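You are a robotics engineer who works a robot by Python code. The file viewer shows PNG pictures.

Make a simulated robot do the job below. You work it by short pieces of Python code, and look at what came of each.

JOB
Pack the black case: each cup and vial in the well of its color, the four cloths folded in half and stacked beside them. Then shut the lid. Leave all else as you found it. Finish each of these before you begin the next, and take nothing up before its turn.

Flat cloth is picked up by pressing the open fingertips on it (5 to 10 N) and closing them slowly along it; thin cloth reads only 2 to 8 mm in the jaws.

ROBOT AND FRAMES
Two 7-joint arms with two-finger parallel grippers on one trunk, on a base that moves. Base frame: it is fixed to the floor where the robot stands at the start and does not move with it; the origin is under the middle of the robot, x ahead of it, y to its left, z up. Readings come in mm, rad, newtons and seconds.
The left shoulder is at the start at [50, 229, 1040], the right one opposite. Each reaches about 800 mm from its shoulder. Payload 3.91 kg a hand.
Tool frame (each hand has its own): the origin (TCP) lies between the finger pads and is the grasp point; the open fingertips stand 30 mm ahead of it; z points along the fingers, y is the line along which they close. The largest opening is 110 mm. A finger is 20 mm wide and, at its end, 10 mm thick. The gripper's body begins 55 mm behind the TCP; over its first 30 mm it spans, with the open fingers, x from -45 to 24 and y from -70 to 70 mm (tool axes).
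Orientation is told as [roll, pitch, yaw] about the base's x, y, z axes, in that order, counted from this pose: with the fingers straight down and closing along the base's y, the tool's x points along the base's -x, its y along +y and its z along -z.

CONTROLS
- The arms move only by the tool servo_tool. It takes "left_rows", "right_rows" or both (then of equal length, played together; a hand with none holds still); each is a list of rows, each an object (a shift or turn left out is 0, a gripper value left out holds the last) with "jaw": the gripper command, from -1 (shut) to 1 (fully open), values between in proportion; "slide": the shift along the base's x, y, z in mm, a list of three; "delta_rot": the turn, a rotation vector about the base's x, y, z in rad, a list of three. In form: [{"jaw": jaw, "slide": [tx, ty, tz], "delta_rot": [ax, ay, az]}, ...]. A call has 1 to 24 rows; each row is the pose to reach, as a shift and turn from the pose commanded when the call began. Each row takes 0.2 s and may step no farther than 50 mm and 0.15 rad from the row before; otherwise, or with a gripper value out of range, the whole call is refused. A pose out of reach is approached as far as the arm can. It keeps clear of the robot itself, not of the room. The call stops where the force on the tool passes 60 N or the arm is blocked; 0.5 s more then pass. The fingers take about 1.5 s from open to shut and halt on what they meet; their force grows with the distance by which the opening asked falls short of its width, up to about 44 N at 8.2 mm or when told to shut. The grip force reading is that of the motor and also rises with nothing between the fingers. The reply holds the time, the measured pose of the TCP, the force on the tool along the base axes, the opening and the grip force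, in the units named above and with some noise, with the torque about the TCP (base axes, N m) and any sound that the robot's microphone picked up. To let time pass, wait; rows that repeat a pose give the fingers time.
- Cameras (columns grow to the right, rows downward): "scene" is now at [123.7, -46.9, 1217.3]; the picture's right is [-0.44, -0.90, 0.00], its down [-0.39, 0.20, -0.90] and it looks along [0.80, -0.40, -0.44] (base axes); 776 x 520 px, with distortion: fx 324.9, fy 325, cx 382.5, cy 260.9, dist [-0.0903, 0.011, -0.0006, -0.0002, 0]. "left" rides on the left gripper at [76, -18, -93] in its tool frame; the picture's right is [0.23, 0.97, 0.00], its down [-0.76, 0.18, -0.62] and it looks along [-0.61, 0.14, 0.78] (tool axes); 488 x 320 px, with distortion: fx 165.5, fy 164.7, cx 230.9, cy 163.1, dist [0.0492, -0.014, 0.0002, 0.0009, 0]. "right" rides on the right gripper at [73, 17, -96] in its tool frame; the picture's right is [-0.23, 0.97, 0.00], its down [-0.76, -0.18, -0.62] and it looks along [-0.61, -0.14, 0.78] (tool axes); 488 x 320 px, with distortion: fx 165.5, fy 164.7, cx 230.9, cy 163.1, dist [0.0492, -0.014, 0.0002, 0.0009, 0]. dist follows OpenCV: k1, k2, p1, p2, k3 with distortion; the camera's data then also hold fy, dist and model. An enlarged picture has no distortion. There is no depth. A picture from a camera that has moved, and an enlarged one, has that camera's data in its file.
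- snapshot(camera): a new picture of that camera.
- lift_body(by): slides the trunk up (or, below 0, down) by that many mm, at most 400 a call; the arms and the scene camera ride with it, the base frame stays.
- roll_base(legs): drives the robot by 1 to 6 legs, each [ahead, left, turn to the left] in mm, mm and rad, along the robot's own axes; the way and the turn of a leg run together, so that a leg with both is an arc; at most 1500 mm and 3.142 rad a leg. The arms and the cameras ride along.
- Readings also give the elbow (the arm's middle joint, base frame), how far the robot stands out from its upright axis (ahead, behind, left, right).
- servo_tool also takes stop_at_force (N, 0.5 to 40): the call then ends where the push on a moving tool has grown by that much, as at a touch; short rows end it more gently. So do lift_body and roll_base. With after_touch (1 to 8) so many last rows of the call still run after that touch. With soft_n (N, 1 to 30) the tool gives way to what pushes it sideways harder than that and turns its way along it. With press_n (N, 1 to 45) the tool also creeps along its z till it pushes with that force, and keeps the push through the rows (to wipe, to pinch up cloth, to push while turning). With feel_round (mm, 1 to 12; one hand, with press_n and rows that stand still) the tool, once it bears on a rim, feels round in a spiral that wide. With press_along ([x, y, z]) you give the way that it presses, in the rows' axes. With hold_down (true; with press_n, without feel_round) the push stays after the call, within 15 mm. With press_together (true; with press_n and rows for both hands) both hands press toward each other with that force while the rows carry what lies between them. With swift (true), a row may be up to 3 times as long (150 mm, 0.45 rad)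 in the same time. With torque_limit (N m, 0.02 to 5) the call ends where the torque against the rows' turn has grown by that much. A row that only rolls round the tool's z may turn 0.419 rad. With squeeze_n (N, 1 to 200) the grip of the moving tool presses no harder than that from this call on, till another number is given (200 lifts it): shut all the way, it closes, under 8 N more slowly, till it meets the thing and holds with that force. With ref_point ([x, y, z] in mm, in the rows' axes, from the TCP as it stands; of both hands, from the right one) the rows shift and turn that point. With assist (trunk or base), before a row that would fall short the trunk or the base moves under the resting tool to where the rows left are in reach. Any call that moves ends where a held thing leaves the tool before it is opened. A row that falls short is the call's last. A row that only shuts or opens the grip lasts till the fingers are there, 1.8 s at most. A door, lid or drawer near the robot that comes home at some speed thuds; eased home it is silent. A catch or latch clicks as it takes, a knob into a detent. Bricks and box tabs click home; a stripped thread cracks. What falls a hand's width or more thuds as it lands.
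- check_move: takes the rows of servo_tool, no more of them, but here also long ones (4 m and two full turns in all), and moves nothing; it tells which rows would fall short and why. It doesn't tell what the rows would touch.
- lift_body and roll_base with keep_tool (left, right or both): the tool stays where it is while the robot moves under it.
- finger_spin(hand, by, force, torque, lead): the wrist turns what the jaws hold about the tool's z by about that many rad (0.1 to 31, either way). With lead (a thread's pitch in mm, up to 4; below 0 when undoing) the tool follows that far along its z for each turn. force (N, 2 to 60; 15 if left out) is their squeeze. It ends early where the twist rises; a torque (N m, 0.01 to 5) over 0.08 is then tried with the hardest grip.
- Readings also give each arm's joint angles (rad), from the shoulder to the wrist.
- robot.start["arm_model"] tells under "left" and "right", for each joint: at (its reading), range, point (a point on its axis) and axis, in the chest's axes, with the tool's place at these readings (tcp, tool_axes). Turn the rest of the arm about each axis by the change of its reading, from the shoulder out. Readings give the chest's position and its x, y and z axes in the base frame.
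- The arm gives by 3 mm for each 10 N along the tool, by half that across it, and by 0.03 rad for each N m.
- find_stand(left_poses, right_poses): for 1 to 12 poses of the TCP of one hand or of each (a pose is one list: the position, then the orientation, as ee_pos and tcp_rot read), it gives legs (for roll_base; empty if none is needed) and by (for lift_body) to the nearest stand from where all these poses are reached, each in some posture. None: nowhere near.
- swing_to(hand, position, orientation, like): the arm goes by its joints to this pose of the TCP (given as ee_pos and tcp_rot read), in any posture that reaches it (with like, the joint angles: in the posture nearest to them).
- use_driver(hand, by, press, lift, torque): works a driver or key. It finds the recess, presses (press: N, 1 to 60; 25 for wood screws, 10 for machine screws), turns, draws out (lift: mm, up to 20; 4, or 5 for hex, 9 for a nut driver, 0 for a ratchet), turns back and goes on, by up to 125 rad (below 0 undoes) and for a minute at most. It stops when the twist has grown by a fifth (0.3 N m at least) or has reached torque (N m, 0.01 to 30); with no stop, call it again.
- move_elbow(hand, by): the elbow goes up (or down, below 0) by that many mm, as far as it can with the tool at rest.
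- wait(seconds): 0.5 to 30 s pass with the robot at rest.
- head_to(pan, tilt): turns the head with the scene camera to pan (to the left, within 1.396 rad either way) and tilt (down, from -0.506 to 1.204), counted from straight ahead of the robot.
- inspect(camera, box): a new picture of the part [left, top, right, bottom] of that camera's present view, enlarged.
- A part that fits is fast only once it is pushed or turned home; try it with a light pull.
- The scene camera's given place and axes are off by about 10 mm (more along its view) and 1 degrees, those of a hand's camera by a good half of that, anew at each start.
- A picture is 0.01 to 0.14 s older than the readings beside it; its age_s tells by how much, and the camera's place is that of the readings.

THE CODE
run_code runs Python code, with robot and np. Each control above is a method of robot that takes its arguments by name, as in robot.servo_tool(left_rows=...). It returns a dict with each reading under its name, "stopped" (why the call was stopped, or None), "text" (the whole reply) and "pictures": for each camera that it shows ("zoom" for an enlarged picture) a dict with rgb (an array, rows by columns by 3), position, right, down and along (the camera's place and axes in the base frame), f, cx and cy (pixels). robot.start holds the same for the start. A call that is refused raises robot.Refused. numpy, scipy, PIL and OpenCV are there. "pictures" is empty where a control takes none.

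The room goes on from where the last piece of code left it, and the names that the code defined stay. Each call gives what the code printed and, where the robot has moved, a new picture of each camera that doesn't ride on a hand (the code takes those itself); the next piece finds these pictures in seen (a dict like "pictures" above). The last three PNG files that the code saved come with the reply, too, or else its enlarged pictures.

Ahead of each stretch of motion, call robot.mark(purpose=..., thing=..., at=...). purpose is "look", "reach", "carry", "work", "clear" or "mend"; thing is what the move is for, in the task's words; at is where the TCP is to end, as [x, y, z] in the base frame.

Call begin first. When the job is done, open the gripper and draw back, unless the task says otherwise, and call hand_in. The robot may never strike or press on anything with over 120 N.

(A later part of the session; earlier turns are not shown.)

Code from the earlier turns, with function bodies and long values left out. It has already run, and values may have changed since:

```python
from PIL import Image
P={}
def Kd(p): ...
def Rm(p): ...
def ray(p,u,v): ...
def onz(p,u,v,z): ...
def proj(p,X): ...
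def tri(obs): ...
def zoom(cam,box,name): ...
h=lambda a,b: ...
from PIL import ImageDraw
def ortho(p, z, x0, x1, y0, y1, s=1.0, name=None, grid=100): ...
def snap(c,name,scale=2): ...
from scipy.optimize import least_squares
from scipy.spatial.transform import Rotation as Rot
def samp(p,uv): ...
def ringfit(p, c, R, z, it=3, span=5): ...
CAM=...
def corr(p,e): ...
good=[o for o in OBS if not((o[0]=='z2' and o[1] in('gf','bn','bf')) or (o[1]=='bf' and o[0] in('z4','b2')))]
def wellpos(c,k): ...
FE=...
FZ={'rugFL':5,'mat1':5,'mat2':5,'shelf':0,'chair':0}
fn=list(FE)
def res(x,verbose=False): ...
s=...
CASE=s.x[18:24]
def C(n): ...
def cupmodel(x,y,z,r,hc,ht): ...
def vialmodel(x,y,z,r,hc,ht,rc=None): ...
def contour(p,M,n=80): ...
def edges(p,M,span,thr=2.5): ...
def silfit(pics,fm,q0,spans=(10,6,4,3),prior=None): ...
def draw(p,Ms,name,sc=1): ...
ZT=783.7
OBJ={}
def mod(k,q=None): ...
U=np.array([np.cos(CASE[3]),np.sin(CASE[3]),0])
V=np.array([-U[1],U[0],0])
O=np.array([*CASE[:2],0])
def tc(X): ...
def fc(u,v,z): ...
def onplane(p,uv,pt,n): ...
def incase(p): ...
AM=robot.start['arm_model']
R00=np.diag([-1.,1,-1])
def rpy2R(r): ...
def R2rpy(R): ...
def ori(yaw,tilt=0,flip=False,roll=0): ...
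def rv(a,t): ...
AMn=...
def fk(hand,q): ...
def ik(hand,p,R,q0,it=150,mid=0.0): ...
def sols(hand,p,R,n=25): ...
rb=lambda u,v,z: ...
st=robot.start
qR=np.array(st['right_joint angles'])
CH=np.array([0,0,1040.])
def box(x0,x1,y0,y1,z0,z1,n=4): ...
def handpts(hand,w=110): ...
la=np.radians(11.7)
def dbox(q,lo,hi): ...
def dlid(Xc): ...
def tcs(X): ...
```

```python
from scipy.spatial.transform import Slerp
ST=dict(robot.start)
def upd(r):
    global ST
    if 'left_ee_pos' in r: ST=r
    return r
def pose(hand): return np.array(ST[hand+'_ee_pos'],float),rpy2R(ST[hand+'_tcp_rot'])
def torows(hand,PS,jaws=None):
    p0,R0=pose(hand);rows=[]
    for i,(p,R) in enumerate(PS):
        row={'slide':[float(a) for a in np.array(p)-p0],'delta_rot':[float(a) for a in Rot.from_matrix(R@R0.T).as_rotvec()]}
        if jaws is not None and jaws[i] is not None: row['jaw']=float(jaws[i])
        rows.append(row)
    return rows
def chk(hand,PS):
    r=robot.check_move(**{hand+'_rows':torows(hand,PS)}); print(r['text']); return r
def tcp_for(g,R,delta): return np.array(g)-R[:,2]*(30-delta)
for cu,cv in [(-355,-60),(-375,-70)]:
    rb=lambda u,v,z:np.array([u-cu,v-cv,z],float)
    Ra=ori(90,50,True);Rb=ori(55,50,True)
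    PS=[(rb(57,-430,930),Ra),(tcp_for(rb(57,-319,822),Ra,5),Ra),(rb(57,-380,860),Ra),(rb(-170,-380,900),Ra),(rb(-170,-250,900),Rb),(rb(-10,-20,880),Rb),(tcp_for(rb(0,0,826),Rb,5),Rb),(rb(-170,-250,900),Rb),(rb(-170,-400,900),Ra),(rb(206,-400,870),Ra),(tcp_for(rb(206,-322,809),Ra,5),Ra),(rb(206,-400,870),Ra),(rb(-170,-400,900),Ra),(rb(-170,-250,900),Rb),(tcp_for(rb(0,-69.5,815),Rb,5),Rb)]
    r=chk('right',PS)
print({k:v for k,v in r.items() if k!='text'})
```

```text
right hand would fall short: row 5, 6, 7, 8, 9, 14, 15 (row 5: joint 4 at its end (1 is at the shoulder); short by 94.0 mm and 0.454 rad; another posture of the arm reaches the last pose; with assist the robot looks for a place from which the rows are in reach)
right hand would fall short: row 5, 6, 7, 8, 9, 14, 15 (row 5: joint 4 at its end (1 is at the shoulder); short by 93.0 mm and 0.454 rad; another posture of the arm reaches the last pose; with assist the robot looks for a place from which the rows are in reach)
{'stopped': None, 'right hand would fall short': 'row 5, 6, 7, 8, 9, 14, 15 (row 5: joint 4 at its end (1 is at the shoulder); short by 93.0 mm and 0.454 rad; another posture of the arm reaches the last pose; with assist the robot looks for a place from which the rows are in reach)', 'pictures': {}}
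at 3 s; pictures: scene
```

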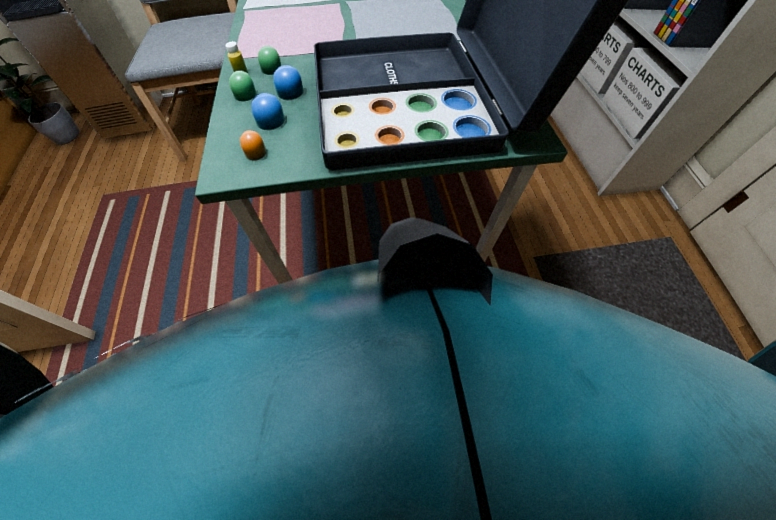

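```python
def mk(cu,cv): return lambda u,v,z:np.array([u-cu,v-cv,z],float)
Ra=ori(90,50,True);Rb=ori(25,50,True);Rm_=ori(75,50,True)
rb=mk(-375,-70)
chk('right',[(rb(130,-430,930),Ra),(rb(206,-400,870),Ra),(tcp_for(rb(206,-322,809),Ra,5),Ra)])
rb=mk(-480,-30)
chk('right',[(rb(57,-430,930),Ra),(tcp_for(rb(57,-319,822),Ra,5),Ra),(rb(57,-390,870),Ra),(rb(-150,-390,890),Ra),(rb(-150,-230,890),Rm_),(rb(-15,-10,880),Rb),(tcp_for(rb(0,0,826),Rb,5),Rb),(tcp_for(rb(0,-69.5,815),Rb,5),Rb)])
rb=mk(-375,-70)
WL={k:tc(wellpos(CASE,k)) for k in ['yn','yf','on','of','gn','gf','bn','bf']}
PS=[]
for k,w,y1,y2 in [('b1','bn',-30,-70),('b2','bf',-20,-50),('g1','gn',-10,-45),('g2','gf',-10,-45),('o1','of',-20,-30),('v1','yf',0,-20)]:
    c=tc([*OBJ[k][:2],0])
    PS+=[(rb(c[0],c[1],890),ori(y1,15)),(rb(c[0]-6,c[1],830),ori(y1,15)),(rb(*WL[w][:2],890),ori(y2,15)),(rb(*WL[w][:2],833),ori(y2,15))]
chk('left',PS[:12]);chk('left',PS[12:]);
```

```text
right hand would fall short: row 2, 3 (row 2: joint 1, 2 at its end (1 is at the shoulder); short by 27.0 mm and 0.0 rad; another posture of the arm reaches the last pose; with assist the robot looks for a place from which the rows are in reach)
right hand would fall short: row 6, 7, 8 (row 6: joint 1, 2 at its end (1 is at the shoulder); short by 59.0 mm and 0.209 rad; another posture of the arm reaches the last pose; with assist the robot looks for a place from which the rows are in reach)
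every row is in reach
every row is in reach
at 3 s; pictures: scene
```

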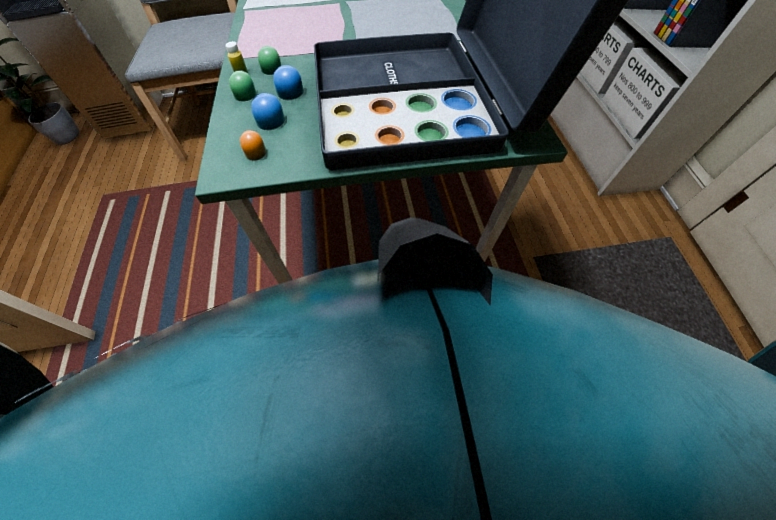

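```python
def simswing(hand,q0,q1,n=11):
    a=fk(hand,q0)[0]+CH;b=fk(hand,q1)[0]+CH;d=(b-a)/np.linalg.norm(b-a);o=[]
    for t in np.linspace(0,1,n):
        x,R,pts,_=fk(hand,q0+(q1-q0)*t); x=x+CH;s_=np.clip((x-a)@d,0,np.linalg.norm(b-a))
        o.append((*x.round(),round(np.linalg.norm(x-a-s_*d)),round(dlid(tcs(handpts(hand)@R.T+x)).min()),*(pts[3]+CH).round()))
    return np.array(o)
for tp in [(440,-370,930)]:
  for q0 in ([1.2,1.2,-1.3,1.5,-1.0,1.4,-1.3],[0.5,1.2,-0.5,1.5,-1.4,1.4,-1.3]):
    q1,ep,er,el=ik('right',np.array(tp)-CH,Ra,q0,mid=0)
    print(tp,q1,ep,el); print(simswing('right',qR,q1))
# follow the path from that posture with my own IK
rb=mk(-480,-30);q=q1
for p,R in [(tcp_for(rb(57,-319,822),Ra,5),Ra),(rb(57,-390,870),Ra),(rb(-50,-390,890),Ra),(rb(-150,-390,890),Ra),(rb(-150,-310,890),Ra),(rb(-150,-230,890),Rm_),(rb(-100,-120,890),ori(50,50,True)),(rb(-15,-10,880),Rb),(tcp_for(rb(0,0,826),Rb,5),Rb),(tcp_for(rb(0,-69.5,815),Rb,5),Rb)]:
    q,ep,er,el=ik('right',p-CH,R,q,mid=.1);print(q,round(ep,1),el)
```

```text
(440, -370, 930) [ 1.28  1.33 -1.17  1.44 -0.79  1.57 -1.42] 0.0019748028177837542 [ 141.08 -525.41  -18.88]
[[ 352. -373. 1169.    0.  167.   89. -461. 1243.]
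 [ 342. -416. 1156.   45.  170.   63. -481. 1221.]
 [ 333. -450. 1134.   83.  181.   44. -498. 1195.]
 [ 330. -475. 1106.  111.  195.   31. -513. 1165.]
 [ 332. -489. 1074.  127.  204.   27. -524. 1134.]
 [ 341. -491. 1041.  131.  204.   31. -533. 1103.]
 [ 356. -483. 1009.  123.  195.   43. -538. 1075.]
 [ 376. -465.  981.  103.  176.   61. -539. 1052.]
 [ 398. -438.  958.   74.  150.   85. -538. 1034.]
 [ 420. -406.  941.   38.  118.  112. -533. 1024.]
 [ 440. -370.  930.    0.   80.  141. -525. 1021.]]
(440, -370, 930) [ 0.76  1.15 -0.39  1.44 -1.05  1.76 -1.27] 0.011993427356516422 [ 155.28 -508.86  -84.3 ]
[[ 352. -373. 1169.    0.  167.   89. -461. 1243.]
 [ 346. -410. 1156.   39.  165.   72. -483. 1217.]
 [ 341. -441. 1136.   72.  171.   59. -502. 1187.]
 [ 340. -464. 1110.   97.  180.   52. -517. 1155.]
 [ 343. -478. 1081.  113.  190.   51. -529. 1122.]
 [ 350. -483. 1050.  119.  191.   55. -536. 1088.]
 [ 363. -479. 1019.  115.  186.   65. -539. 1055.]
 [ 379. -464.  990.  100.  173.   81. -538. 1024.]
 [ 399. -441.  965.   75.  151.  102. -532.  997.]
 [ 419. -409.  944.   41.  121.  127. -523.  974.]
 [ 440. -370.  930.    0.   80.  155. -509.  956.]]
[ 1.04  0.88 -0.87  1.09 -1.12  1.56 -1.46] 0.0 [ 236.73 -458.26  -95.32]
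[ 1.21  0.94 -1.05  0.94 -1.    1.66 -1.56] 0.0 [ 238.84 -468.33  -59.77]
[ 1.02  1.34 -0.99  1.51 -0.83  1.49 -1.45] 0.0 [ 130.18 -526.93  -36.36]
[ 0.8   1.72 -0.97  1.87 -0.63  1.31 -1.61] 0.0 [  36.51 -538.03   28.79]
[ 0.74  1.64 -0.87  2.08 -0.73  1.13 -1.37] 0.0 [  54.81 -539.32   13.75]
[ 0.68  1.58 -0.8   2.36 -1.07  0.77 -0.79] 0.0 [  68.2  -539.13   -0.32]
[ 0.87  0.98 -0.94  2.47 -2.19  1.09  0.5 ] 0.1 [ 199.92 -476.94 -112.08]
[ 1.34  0.43 -1.48  2.09 -2.57  1.36  1.25] 0.0 [ 332.57 -341.13  -64.  ]
[ 1.39  0.43 -1.65  2.07 -2.64  1.26  1.38] 0.0 [ 335.16 -339.55  -54.54]
[ 1.18  0.67 -1.47  2.18 -2.69  1.22  1.18] 0.0 [ 286.34 -406.41  -95.8 ]
at 3 s; pictures: none, as the robot has not moved
```

```python
def brief(r):
    print('t',r.get('clock'),'stopped',r.get('stopped'))
    for hd in('left','right'):
        print(' ',hd,r[hd+'_ee_pos'],r[hd+'_tcp_rot'],'F',r[hd+'_force'],'w',r[hd+'_grip_width'],r[hd+'_grip_force'],'q',r[hd+'_joint angles'],'el',r[hd+'_elbow'])
    ex=[l for l in r['text'].split('\n') if not l.startswith(('left_','right_','clock','trunk travel','stands out','chest','head pan'))]
    print('  ',ex)
tp=np.array([480,-370,925.])
q1,ep,er,el=ik('right',tp-CH,Ra,[1.28,1.2,-1.17,1.4,-.9,1.57,-1.42]);print(q1,ep,simswing('right',qR,q1)[:,3:5].T)
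robot.mark(purpose='reach',thing='orange cup behind the lid',at=tp.tolist())
r=upd(robot.swing_to(hand='right',position=tp.tolist(),orientation=R2rpy(Ra).tolist(),like=q1.tolist()));brief(r)
snap('right','r1');CAM['r1']='r'
```

```text
[ 1.3   1.18 -1.15  1.26 -0.85  1.62 -1.44] 0.016146618972777558 [[  0.  50.  93. 126. 146. 151. 141. 119.  85.  44.   0.]
 [167. 171. 185. 202. 212. 213. 203. 182. 152. 115.  69.]]
t 6.7 stopped None
  left [418.7, 3.3, 1096.8] [-0.001, -0.004, 0.01] F [0.0, 0.2, 0.1] w 110.0 0.1 q [2.283, 0.192, -1.742, 1.368, -0.885, 1.693, -1.974] el [285.0, 269.0, 1237.0]
  right [480.3, -370.2, 925.2] [0.0, 0.874, -1.569] F [-0.3, -0.4, -0.4] w 110.0 0.1 q [1.318, 1.183, -1.171, 1.255, -0.838, 1.62, -1.447] el [182.1, -508.9, 1011.9]
   ['robot x, y, heading: [-0.3, 0.9, 0.0]']
at 7 s; pictures: scene, r1.png
```

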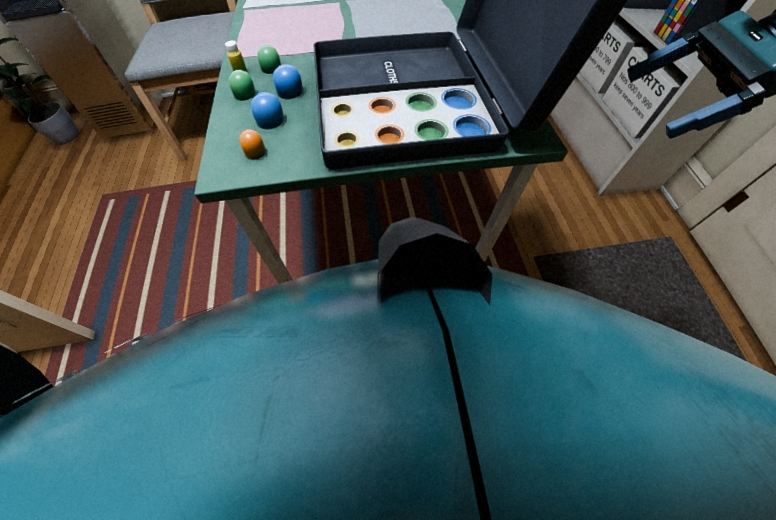

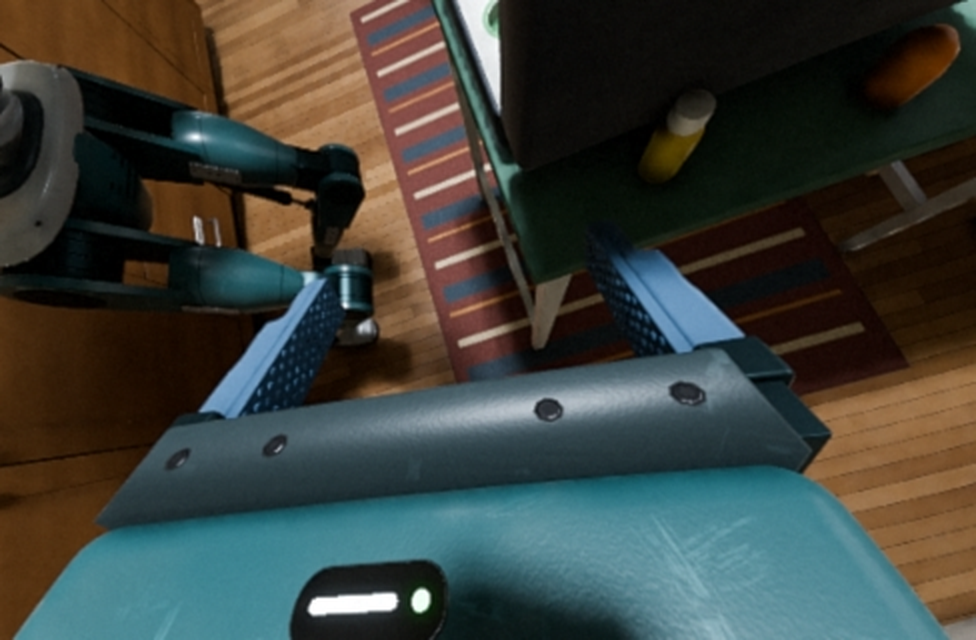

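```python
ortho(C('r1'),0,-700,1300,-900,1100,.5,'o1')
zoom('right',[290,0,488,130],'r1z');CAM['r1z']='r'
zoom('right',[0,10,220,190],'r1y');CAM['r1y']='r'
X=onz(C('r1'),*h(660,168),ZT);print(tc(X));X2=onz(C('r1'),*h(890,88),ZT);print(tc(X2))
```

```text
r1z (321, 488, 3) 408.4 -139.2 399.9
r1y (321, 488, 3) 300.8 458.0 271.8
[  63.76 -321.59  783.7 ]
[ 218.77 -324.71  783.7 ]
at 7 s; pictures: o1.png, r1z.png, r1y.png
```

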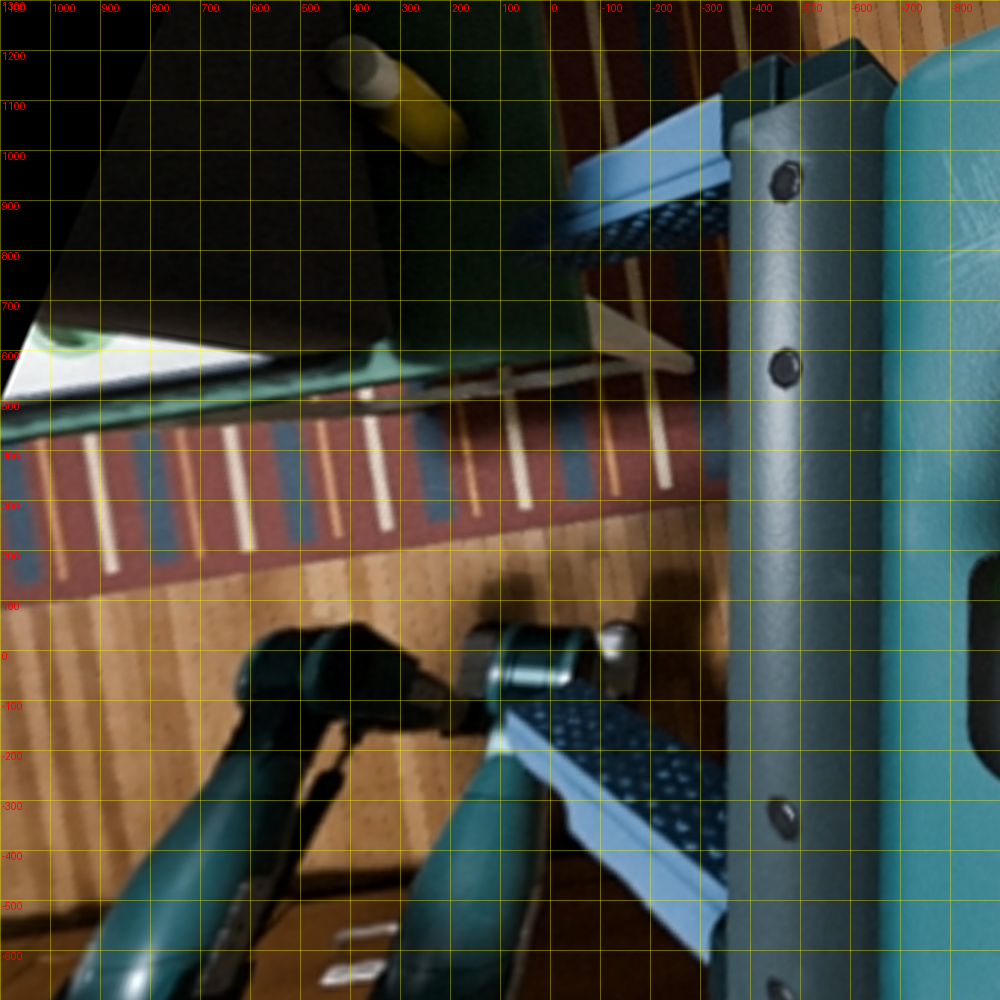

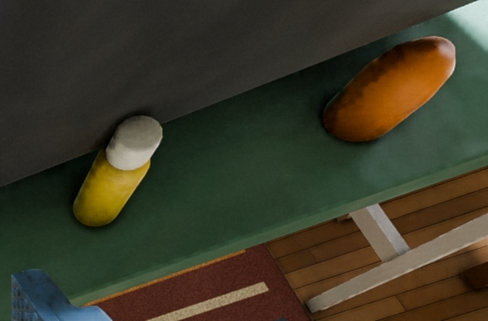

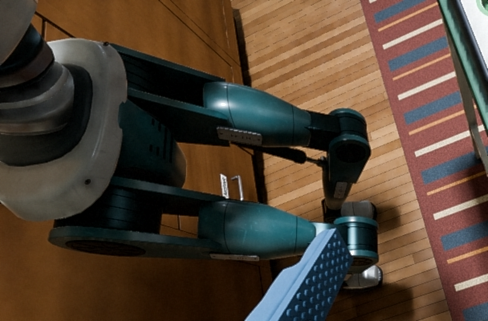

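```python
def leg_to(x,y,th,frm=None):
    x0,y0,t0=frm if frm is not None else ST['robot x, y, heading']
    d=np.array([[np.cos(t0),np.sin(t0)],[-np.sin(t0),np.cos(t0)]])@np.array([x-x0,y-y0]);t=th-t0
    if abs(t)>1e-4:
        Vm=np.array([[np.sin(t),-(1-np.cos(t))],[1-np.cos(t),np.sin(t)]])/t; d=np.linalg.solve(Vm,d)
    return [float(d[0]),float(d[1]),float(t)]
A=fc(-375,-70,0);lg=leg_to(A[0],A[1],CASE[3]);print(A,lg)
robot.mark(purpose='reach',thing='cups and vials',at=fc(43,-67,1097).tolist())
r=upd(robot.roll_base(legs=[lg]));brief(r)
robot.mark(purpose='look',thing='cups and wells',at=r['left_ee_pos'])
r=upd(robot.head_to(pan=0.1,tilt=0.7))
snap('left','l2');CAM['l2']='l';snap('right','r2');CAM['r2']='r'
```

```text
[165.14 -63.23   0.  ] [160.45790159849275, -76.11014967571123, 0.14616729703426534]
t 8.4 stopped None
  left [576.1, 1.5, 1096.4] [0.0, -0.002, 0.155] F [0.1, 0.0, 0.3] w 110.0 0.1 q [2.283, 0.192, -1.742, 1.368, -0.885, 1.693, -1.972] el [405.9, 245.0, 1236.9]
  right [691.0, -358.9, 925.0] [0.002, 0.875, -1.422] F [-0.1, -0.4, -0.3] w 110.0 0.2 q [1.316, 1.183, -1.169, 1.255, -0.838, 1.62, -1.449] el [416.0, -540.2, 1012.1]
   ['robot x, y, heading: [158.1, -64.9, 0.147]']
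at 10 s; pictures: scene, l2.png, r2.png
```

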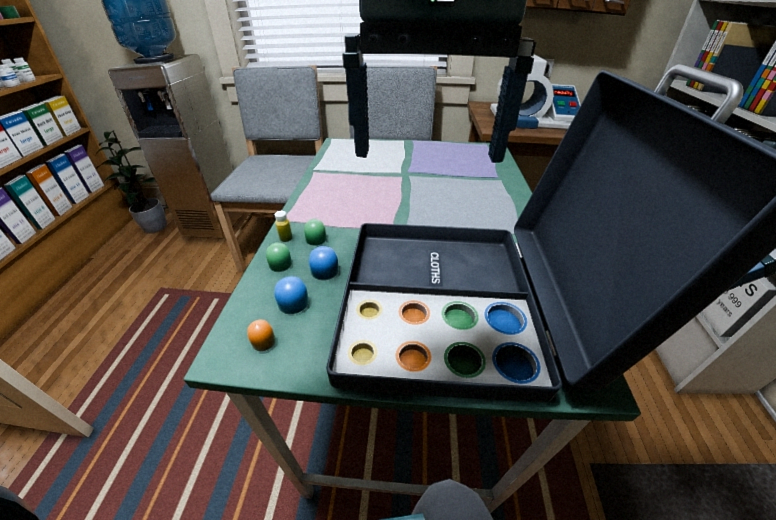

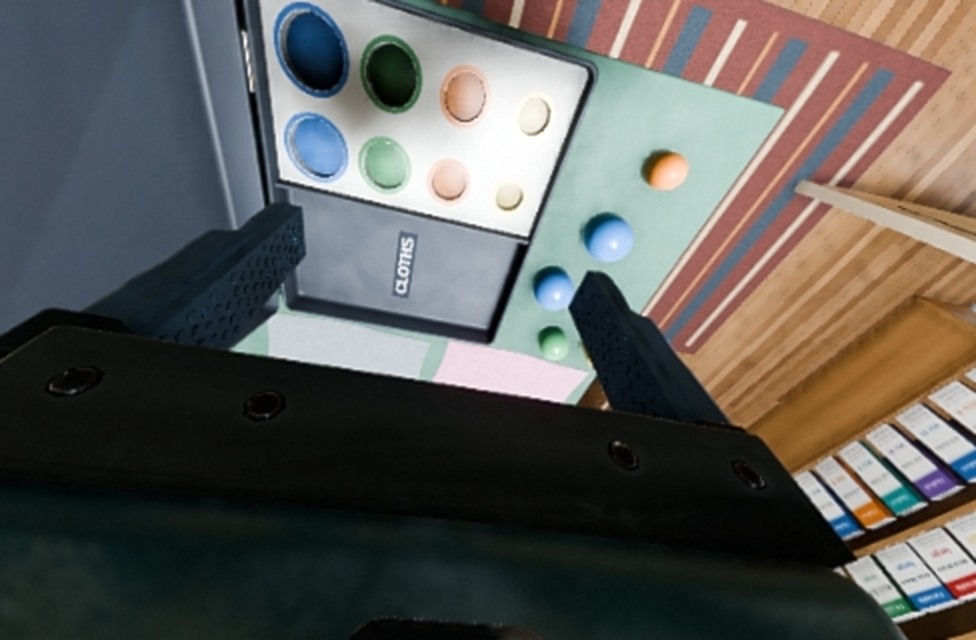

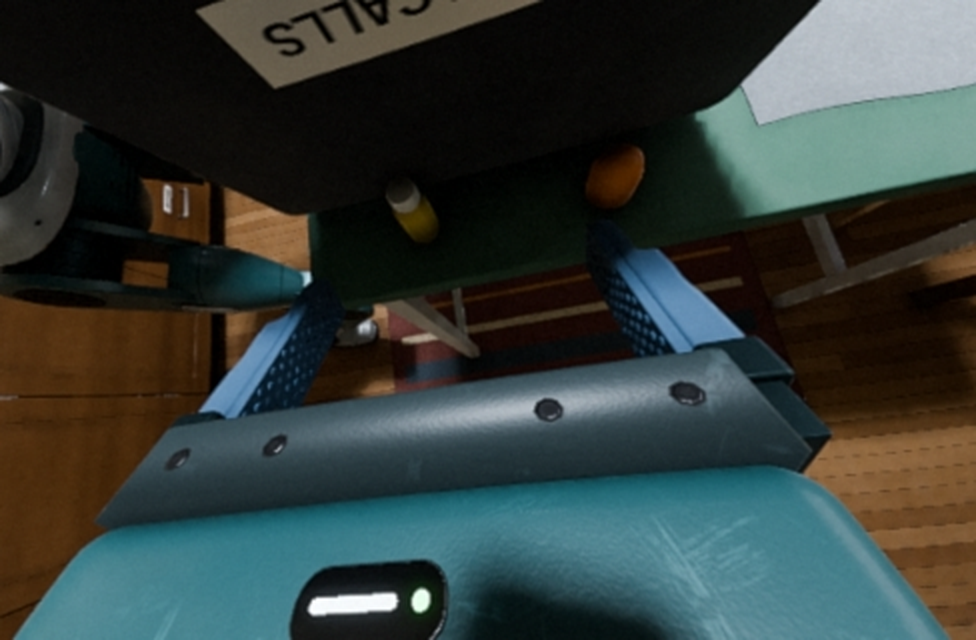

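```python
def fingerbox(hand,sg,z0=5,z1=30,w=None,st=None,th=10):
    st=st or ST;p=np.array(st[hand+'_ee_pos']);R=rpy2R(st[hand+'_tcp_rot']);w=st[hand+'_grip_width'] if w is None else w
    return box(-10,10,sg*w/2,sg*(w/2+th),z0,z1,2)@R.T+p
def wire(D,p,B,sc,col):
    uv=(proj(p,B)+.5)*sc-.5
    for i in range(8):
        for b in(1,2,4):
            if i&b==0: D.line([tuple(uv[i]),tuple(uv[i|b])],fill=col)
def show(n,name,hand,sc=2,gam=.55):
    I=Image.fromarray((255*(P[n]['rgb']/255.)**gam).astype('u1'));I=I.resize((I.width*sc,I.height*sc),Image.LANCZOS);D=ImageDraw.Draw(I)
    for sg in(1,-1):
        wire(D,P[n],fingerbox(hand,sg),sc,(255,0,0));wire(D,C(n),fingerbox(hand,sg),sc,(0,255,0))
    I.save(name+'.png')
zoom('left',[90,85,170,150],'f1');CAM['f1']='l';zoom('left',[270,120,350,185],'f2');CAM['f2']='l'
zoom('scene',[335,70,535,180],'f3');CAM['f3']='s'
show('f1','d1','left');show('f2','d2','left');show('f3','d3','left')
```

```text
f1 (321, 488, 3) 823.6 735.5 385.1
f2 (321, 488, 3) 817.2 -139.5 212.7
f3 (519, 776, 3) 1200.8 181.3 781.8
at 10 s; pictures: d1.png, d2.png, d3.png
```

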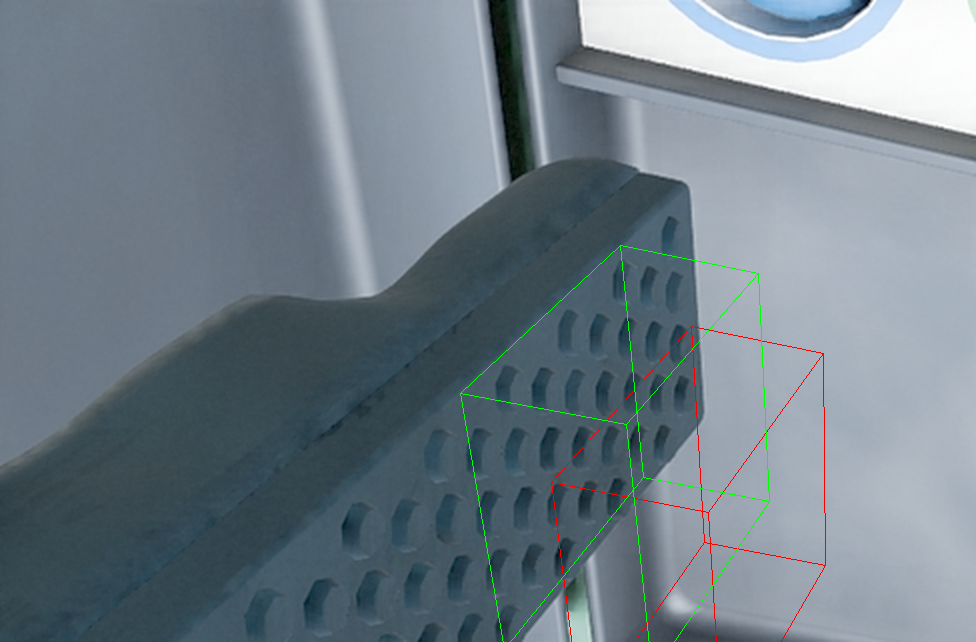

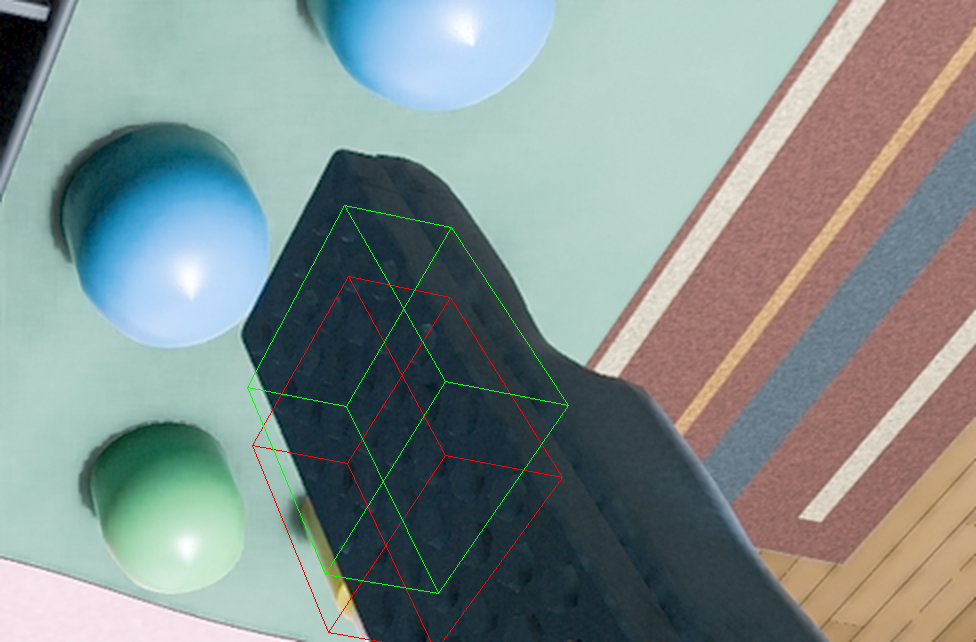

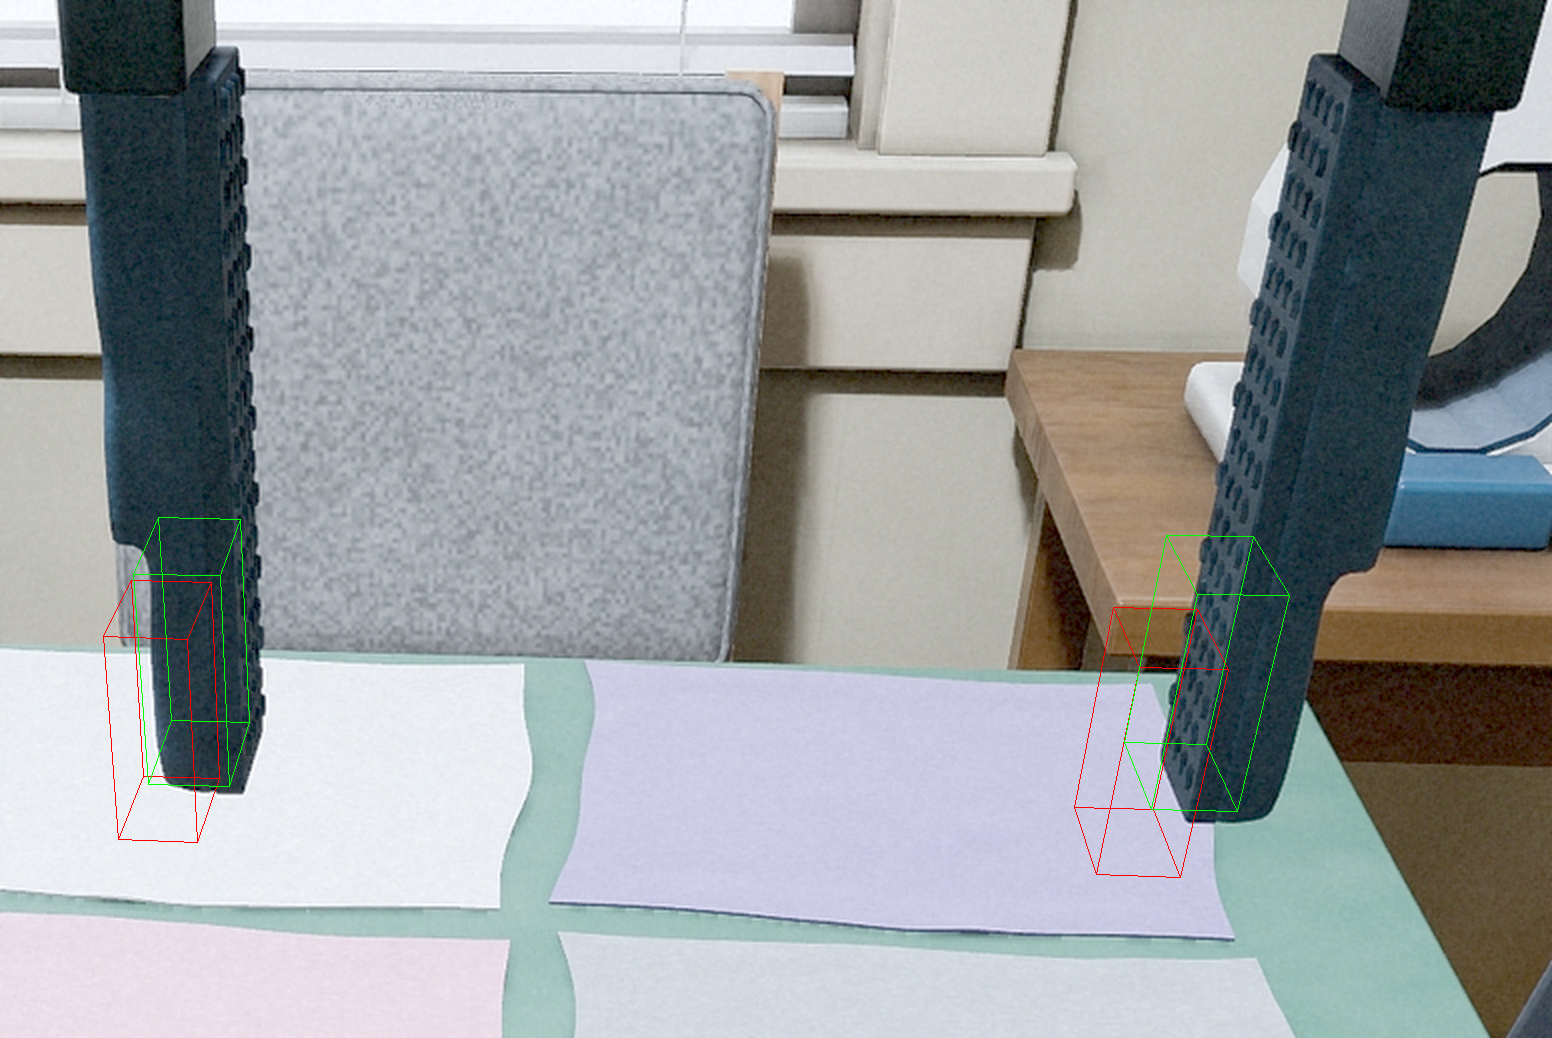

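```python
STA=dict(ST)
zoom('right',[115,120,195,185],'f4');CAM['f4']='r';zoom('right',[270,90,350,155],'f5');CAM['f5']='r'
zoom('left',[120,0,310,130],'l2z');CAM['l2z']='l'
zoom('scene',[325,280,560,400],'s3z');CAM['s3z']='s'
zoom('scene',[235,200,355,360],'s3c');CAM['s3c']='s'
zoom('left',[255,60,365,190],'l2c');CAM['l2c']='l'
zoom('right',[175,55,345,135],'r2c');CAM['r2c']='r'
show('f4','d1','right',gam=.4);show('f5','d2','right',gam=.4);show('r2c','d3','right',gam=.5)
def rings(n,keys=None,z=None):
    z=z or CASE[2];p=C(n);out=[]
    for k in keys or WL:
        w=wellpos(CASE,k);f=ringfit(p,w,{'y':20,'o':24,'g':28,'b':32}[k[0]],z,it=4,span=6)
        if f is None: continue
        print(n,k,f[0]-w[:2],round(f[1],2),round(f[2],2),f[3])
        if f[2]<.2 and f[3]>=30: out.append((n,k,proj(p,[*f[0],z])[0],f[1]))
    return out
new=rings('l2z')+rings('s3z')
```

```text
f4 (321, 488, 3) 817.2 613.1 212.7
f5 (321, 488, 3) 821.5 -141.1 360.4
l2z (321, 488, 3) 421.6 283.2 404.1
s3z (519, 776, 3) 1030.4 186.0 -2.1
s3c (519, 776, 3) 1028.8 671.6 196.6
l2c (321, 488, 3) 412.6 51.9 253.8
r2c (321, 488, 3) 483.1 162.1 356.4
l2z yn [ 0.98 -1.13] 20.25 0.1 66
l2z yf [ 0.97 -0.96] 20.19 0.11 72
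l2z on [ 1.18 -1.08] 24.03 0.1 72
l2z of [ 1.05 -0.98] 24.07 0.1 72
l2z gn [ 5.02 -2.48] 30.99 0.51 38
l2z gf [ 1.13 -0.86] 28.04 0.1 72
l2z bn [5.56 0.05] 35.54 0.67 43
l2z bf [ 1.79 -1.1 ] 32.4 0.42 72
s3z yn [ 1.11 -0.54] 20.27 0.1 72
s3z yf [ 1.09 -0.54] 20.25 0.11 72
s3z on [-3.76 -1.31] 28.76 0.94 57
s3z of [ 1.05 -0.52] 24.14 0.09 72
s3z gn [4.29 1.28] 33.84 0.47 31
s3z gf [-3.39 -0.6 ] 32.25 0.92 67
s3z bn [ 3.94 -4.89] 34.67 0.48 31
s3z bf [ 0.85 -3.94] 35.45 0.97 65
at 10 s; pictures: d1.png, d2.png, d3.png
```

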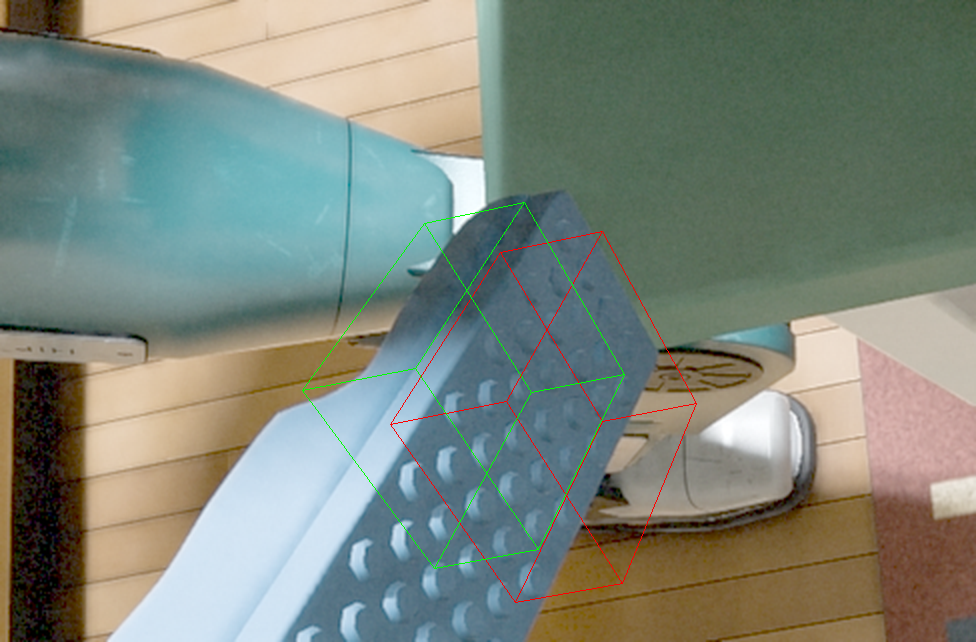

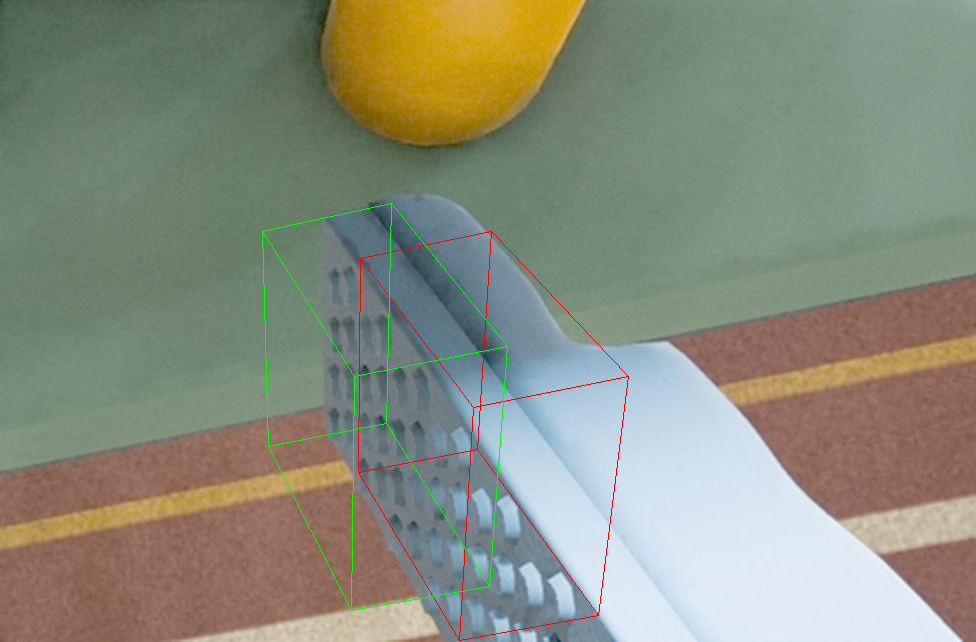

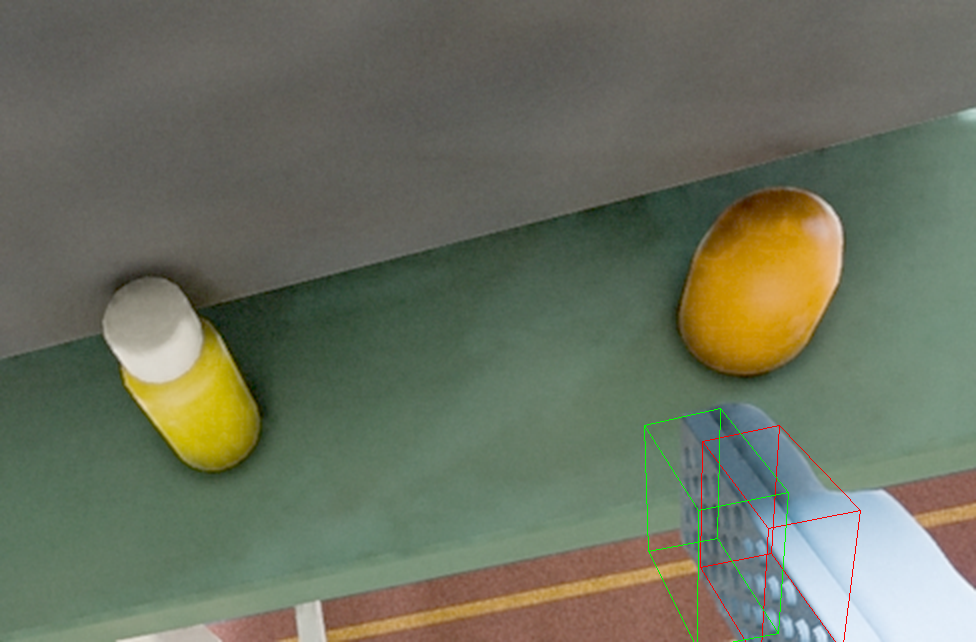

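```python
TIP=[('f1','left',(10,-55),(688,182)),('f1','left',(-10,-55),(705,420)),('f2','left',(10,55),(339,147)),('f2','left',(-10,55),(240,334)),
('f4','right',(10,-55),(565,188)),('f4','right',(-10,-55),(660,357)),('f5','right',(10,55),(323,216)),('f5','right',(-10,55),(325,433)),
('f3','left',(10,55),(244,795)),('f3','left',(-10,55),(263,733)),('f3','left',(10,-55),(1184,822)),('f3','left',(-10,-55),(1161,757))]
good2=good+new
GRP={'z4':0,'left':0,'l2z':0,'z5':1,'right':1}  # arm postures with their own offset
def res2(x,verbose=False):
    E={'s':x[0:6],'l':x[6:12],'r':x[12:18]}; c=x[18:24]; G=x[24:36].reshape(2,6);bo=x[36:38];F=x[38:].reshape(-1,3); out=[]
    Cc={}
    for n in set([o[0] for o in good2]+[t[0] for t in TIP]+[a[0] for k in fn for a in FE[k]]):
        q=corr(P[n],E[CAM[n]])
        if n in GRP:
            g=G[GRP[n]];q['position']=q['position']+g[:3];Rg=Rot.from_rotvec(g[3:]).as_matrix()
            for k in('right','down','along'): q[k]=Rg@q[k]
        if n in('l2z','s3z'): q['position']=q['position']+[*bo,0]
        Cc[n]=q
    for n,k,uv,R in good2:
        d=onz(Cc[n],*uv,c[2])[:2]-wellpos(c,k)[:2]; out+=list(d/.3)
    for k,X in zip(fn,F):
        for n,u,v in FE[k]:
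            d=proj(Cc[n],X)[0]-h(u,v); out+=list(d/1.0)
        if k in FZ: out.append((X[2]-FZ[k])/4)
    for n,hd,(tx,ty),uv in TIP:
        X=np.array(STA[hd+'_ee_pos'])+rpy2R(STA[hd+'_tcp_rot'])@[tx,ty,30]
        if n=='f3':
            g=G[0];cp=P['l2z']['position'];X=cp+g[:3]+Rot.from_rotvec(g[3:]).as_matrix()@(X-cp)
        d=proj(Cc[n],X)[0]-h(*uv);out+=list(d/2.5)
        if verbose: print(n,d)
    out.append((F[0,2]-F[1,2])/.5)
    for k,s_ in (('s',1),('l',.6),('r',.6)): out+=list(E[k][:3]/(7*s_))+list(E[k][3:]/(.012*s_))
    for g in G: out+=list(g[:3]/2)+list(g[3:]/.004)
    out+=list(bo/1.)
    return np.array(out)
x0=np.r_[s.x[:24],np.zeros(14),s.x[24:]]
sc6=[1,1,1,.002,.002,.002]
s2=least_squares(res2,x0,loss='soft_l1',x_scale=np.r_[np.tile(sc6,3),1,1,1,.002,1,1,np.tile(sc6,2),1,1,np.ones(len(fn)*3)])
np.set_printoptions(precision=3)
print(s2.cost);print(s2.x[:18].reshape(3,6));print(s2.x[18:24]);print(s2.x[24:36].reshape(2,6),s2.x[36:38]);print(s2.x[38:44]);res2(s2.x,True);
```

```text
25.0559740835716
[[-6.284  1.466  7.065 -0.009  0.002  0.01 ]
 [ 6.189 10.178 11.285  0.002 -0.007  0.002]
 [ 4.323  2.606  0.363 -0.007 -0.006 -0.005]]
[530.452  61.363 798.707   0.146  78.096  70.081]
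[[-2.828 -2.398  0.679 -0.     0.001 -0.005]
 [ 1.022  2.508  1.038 -0.    -0.001 -0.002]] [ 0.35  -0.092]
[ 524.171 -310.003  779.435  434.216  294.862  779.443]
f1 [ 1.22 -1.27]
f1 [0.845 2.666]
f2 [ 0.003 -2.554]
f2 [-1.061  0.897]
f4 [-0.275 -0.29 ]
f4 [1.062 2.608]
f5 [-0.046 -1.203]
f5 [-0.89  -0.284]
f3 [1.985 0.529]
f3 [ 2.133 -0.98 ]
f3 [-0.603 -0.122]
f3 [-3.03  -1.637]
at 10 s; pictures: none, as the robot has not moved
```

```python
E={'s':s2.x[0:6],'l':s2.x[6:12],'r':s2.x[12:18]};CASE=s2.x[18:24].copy();ZT=779.5;ZF=CASE[2]
U=np.array([np.cos(CASE[3]),np.sin(CASE[3]),0]);V=np.array([-U[1],U[0],0]);O=np.array([*CASE[:2],0]);YC=np.degrees(CASE[3])
np.set_printoptions(precision=2)
for k in list(OBJ):
    fm=(lambda q:vialmodel(q[0],q[1],ZT,*q[2:])) if k[0]=='v' else (lambda q:cupmodel(q[0],q[1],ZT,*q[2:]))
    q0=OBJ[k].copy();q0[:2]+=[4.5,2]
    q,e=silfit([C('a1'),C('b1'),C('s3c'),C('z1')],fm,q0,spans=(8,6,4,3));OBJ[k]=q;print(k,q,round(e,2),tc([*q[:2],0]))
def smoothpath(hand,WP,vmax=45.,wmax=.135,rnd=25.,nmin=2,start=None):
    """WP: list of (p,R,width or None). Returns poses and jaws of eased rows along the rounded polyline."""
    p0,R0=start or pose(hand);Ps=[p0]+[np.array(w[0],float) for w in WP];Rs=[R0]+[w[1] for w in WP]
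    Ws=[ST[hand+'_grip_width']]+[w[2] if len(w)>2 else None for w in WP]
    seg=[max(np.linalg.norm(Ps[i+1]-Ps[i])/vmax,Rot.from_matrix(Rs[i+1]@Rs[i].T).magnitude()/wmax,1e-3) for i in range(len(WP))]
    T=np.r_[0,np.cumsum(seg)];sl=Slerp(T,Rot.from_matrix(np.array(Rs)));Ps=np.array(Ps)
    def at(t):
        w=min(rnd/vmax,t,T[-1]-t);ts=np.clip(t+np.linspace(-w,w,9),0,T[-1])
        return np.array([np.interp(ts,T,Ps[:,j]).mean() for j in range(3)]),sl(ts).mean().as_matrix()
    n=max(nmin,int(np.ceil(T[-1])))
    while True:
        wt=np.ones(n)
        if n>=3: wt[0]=.55;wt[-1]=.4
        if n>=6: wt[-2]=.75
        if wt.sum()>=T[-1]-1e-6: break
        n+=1
    ts=np.cumsum(wt)/wt.sum()*T[-1];PS=[at(min(t,T[-1])) for t in ts];jaws=[]
    for t in ts:
        i=min(max(np.searchsorted(T,t-1e-6),1),len(WP));jaws.append(None if Ws[i] is None else Ws[i]/55-1)
    return PS,jaws
def go(hand,WP,vmax=45.,wmax=.135,rnd=25.,nmin=2,tail=(),quiet=False,**kw):
    PS,jaws=smoothpath(hand,WP,vmax,wmax,rnd,nmin)
    for w in tail: PS.append(PS[-1]);jaws.append(w/55-1)
    assert len(PS)<=24,len(PS)
    rows=torows(hand,PS,jaws)
    c=robot.check_move(**{hand+'_rows':rows})
    if 'every row is in reach' not in c['text']: raise RuntimeError(c['text'])
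    r=upd(robot.servo_tool(**{hand+'_rows':rows},**kw))
    if not quiet: b1(r,hand,WP[-1][0])
    return r
def b1(r,hd,tgt=None):
    ex=[l for l in r['text'].split('\n') if not l.startswith(('left_','right_','clock','trunk travel','stands out','chest','head pan','robot x'))]
    print('t',r['clock'],hd,r[hd+'_ee_pos'],'' if tgt is None else 'err %s'%(np.array(r[hd+'_ee_pos'])-tgt),'F',r[hd+'_force'],'w',r[hd+'_grip_width'],r[hd+'_grip_force'],'q',np.round(r[hd+'_joint angles'],2),'stop',r['stopped'],ex)
Rg=ori(YC-45,15)
def gpose(k,R,hg=25.5,delta=8,xy=None): return tcp_for([*(OBJ[k][:2] if xy is None else xy),ZT+hg],R,delta)
tp=gpose('b2',Rg)+[0,0,62]
robot.mark(purpose='reach',thing='blue cup',at=tp.tolist())
go('left',[(tp+[-15,-15,45],Rg,74),(tp,Rg,74)])
def look(hand,name,box_=None):
    if box_ is None: p=robot.snapshot(camera=hand)['pictures'][hand]
    else: p=robot.inspect(camera=hand,box=[int(b) for b in box_])['pictures']['zoom']
    P[name]=p;CAM[name]=hand[0];return C(name)
def lookat(hand,name,X,pad=12):
    p=look(hand,name);uv=proj(p,X);lo=uv.min(0)-pad;hi=uv.max(0)+pad;H,Wd=p['rgb'].shape[:2]
    return look(hand,name,[max(lo[0],0),max(lo[1],0),min(hi[0],Wd),min(hi[1],H)])
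p=lookat('left','h',mod('b2'),25)
q,e=silfit([p],lambda q:mod('b2',np.r_[q,OBJ['b2'][2:]]),OBJ['b2'][:2],spans=(16,10,6,4,3));print(q-OBJ['b2'][:2],e)
draw(p,[mod('b2',np.r_[q,OBJ['b2'][2:]])],'d1',2);snap('left','d2');
```

```text
o1 [522.09 214.6   17.52  24.44  44.84] 0.51 [ 14.09 152.81   0.  ]
b1 [606.6  204.94  25.55  27.94  52.13] 0.52 [ 96.29 130.92   0.  ]
b2 [695.41 182.52  25.64  25.37  51.16] 0.47 [180.88  95.79   0.  ]
g1 [692.71 272.37  21.71  23.1   47.15] 0.45 [191.31 185.07   0.  ]
g2 [782.53 235.77  21.65  22.51  47.  ] 0.48 [274.83 135.76   0.  ]
v1 [770.95 299.24  13.47  31.38  61.29] 0.5 [272.63 200.23   0.  ]
Traceback (most recent call last):
  File "code24", line 45, in <module>
    go('left',[(tp+[-15,-15,45],Rg,74),(tp,Rg,74)])
    ~~^^^^^^^^^^^^^^^^^^^^^^^^^^^^^^^^^^^^^^^^^^^^^
  File "code24", line 34, in go
    if 'every row is in reach' not in c['text']: raise RuntimeError(c['text'])
                                                 ^^^^^^^^^^^^^^^^^^^^^^^^^^^^^
RuntimeError: left hand would fall short: row 8, 9 (row 8: joint 7 at its end (1 is at the shoulder); short by 30.0 mm and 0.035 rad; another posture of the arm reaches the last pose; with assist the robot looks for a place from which the rows are in reach)
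at 10 s; pictures: scene
```

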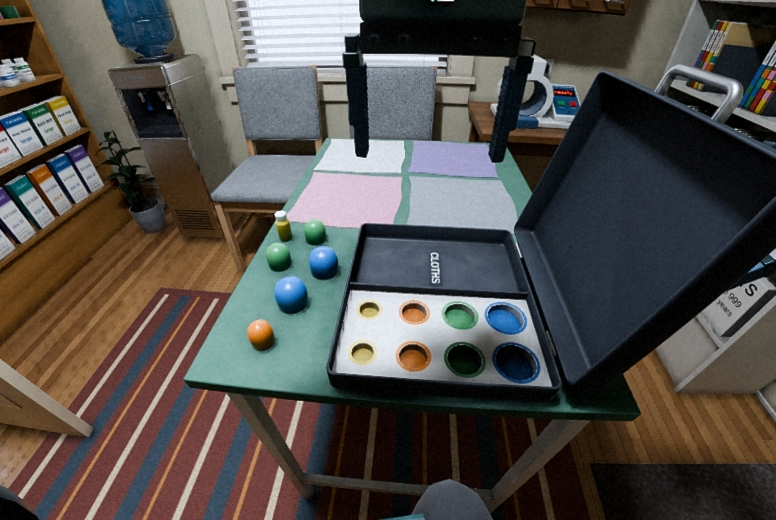

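```python
def look(hand,name,box_=None):
    if box_ is None: p=robot.snapshot(camera=hand)['pictures'][hand]
    else: p=robot.inspect(camera=hand,box=[int(b) for b in box_])['pictures']['zoom']
    P[name]=p;CAM[name]=hand[0];return C(name)
def lookat(hand,name,X,pad=12):
    p=look(hand,name);uv=proj(p,X);lo=uv.min(0)-pad;hi=uv.max(0)+pad;H,Wd=p['rgb'].shape[:2]
    return look(hand,name,[max(lo[0],0),max(lo[1],0),min(hi[0],Wd),min(hi[1],H)])
Rg=ori(YC-25,15)
tp=gpose('b2',Rg)+[0,0,58]
robot.mark(purpose='reach',thing='blue cup',at=tp.tolist())
go('left',[(tp+[-15,-15,45],Rg,70),(tp,Rg,70)])
p=lookat('left','h',mod('b2'),25)
q,e=silfit([p],lambda q:mod('b2',np.r_[q,OBJ['b2'][2:]]),OBJ['b2'][:2],spans=(16,10,6,4,3));print(q-OBJ['b2'][:2],e)
draw(p,[mod('b2',np.r_[q,OBJ['b2'][2:]])],'d1',2);snap('left','d2');
```

```text
t 12.0 left [690.1, 184.3, 883.5] err [ 0.14  0.15 -0.75] F [0.0, -0.1, 0.2] w 70.0 0.1 q [ 1.88  0.63 -1.94  1.54 -1.42  1.17 -2.7 ] stop None ["left joints allow a turn about the tool's z of: [0.175, -5.934]"]
[-0.73  3.08] 0.5215719082081094
at 12 s; pictures: scene, d1.png, d2.png
```

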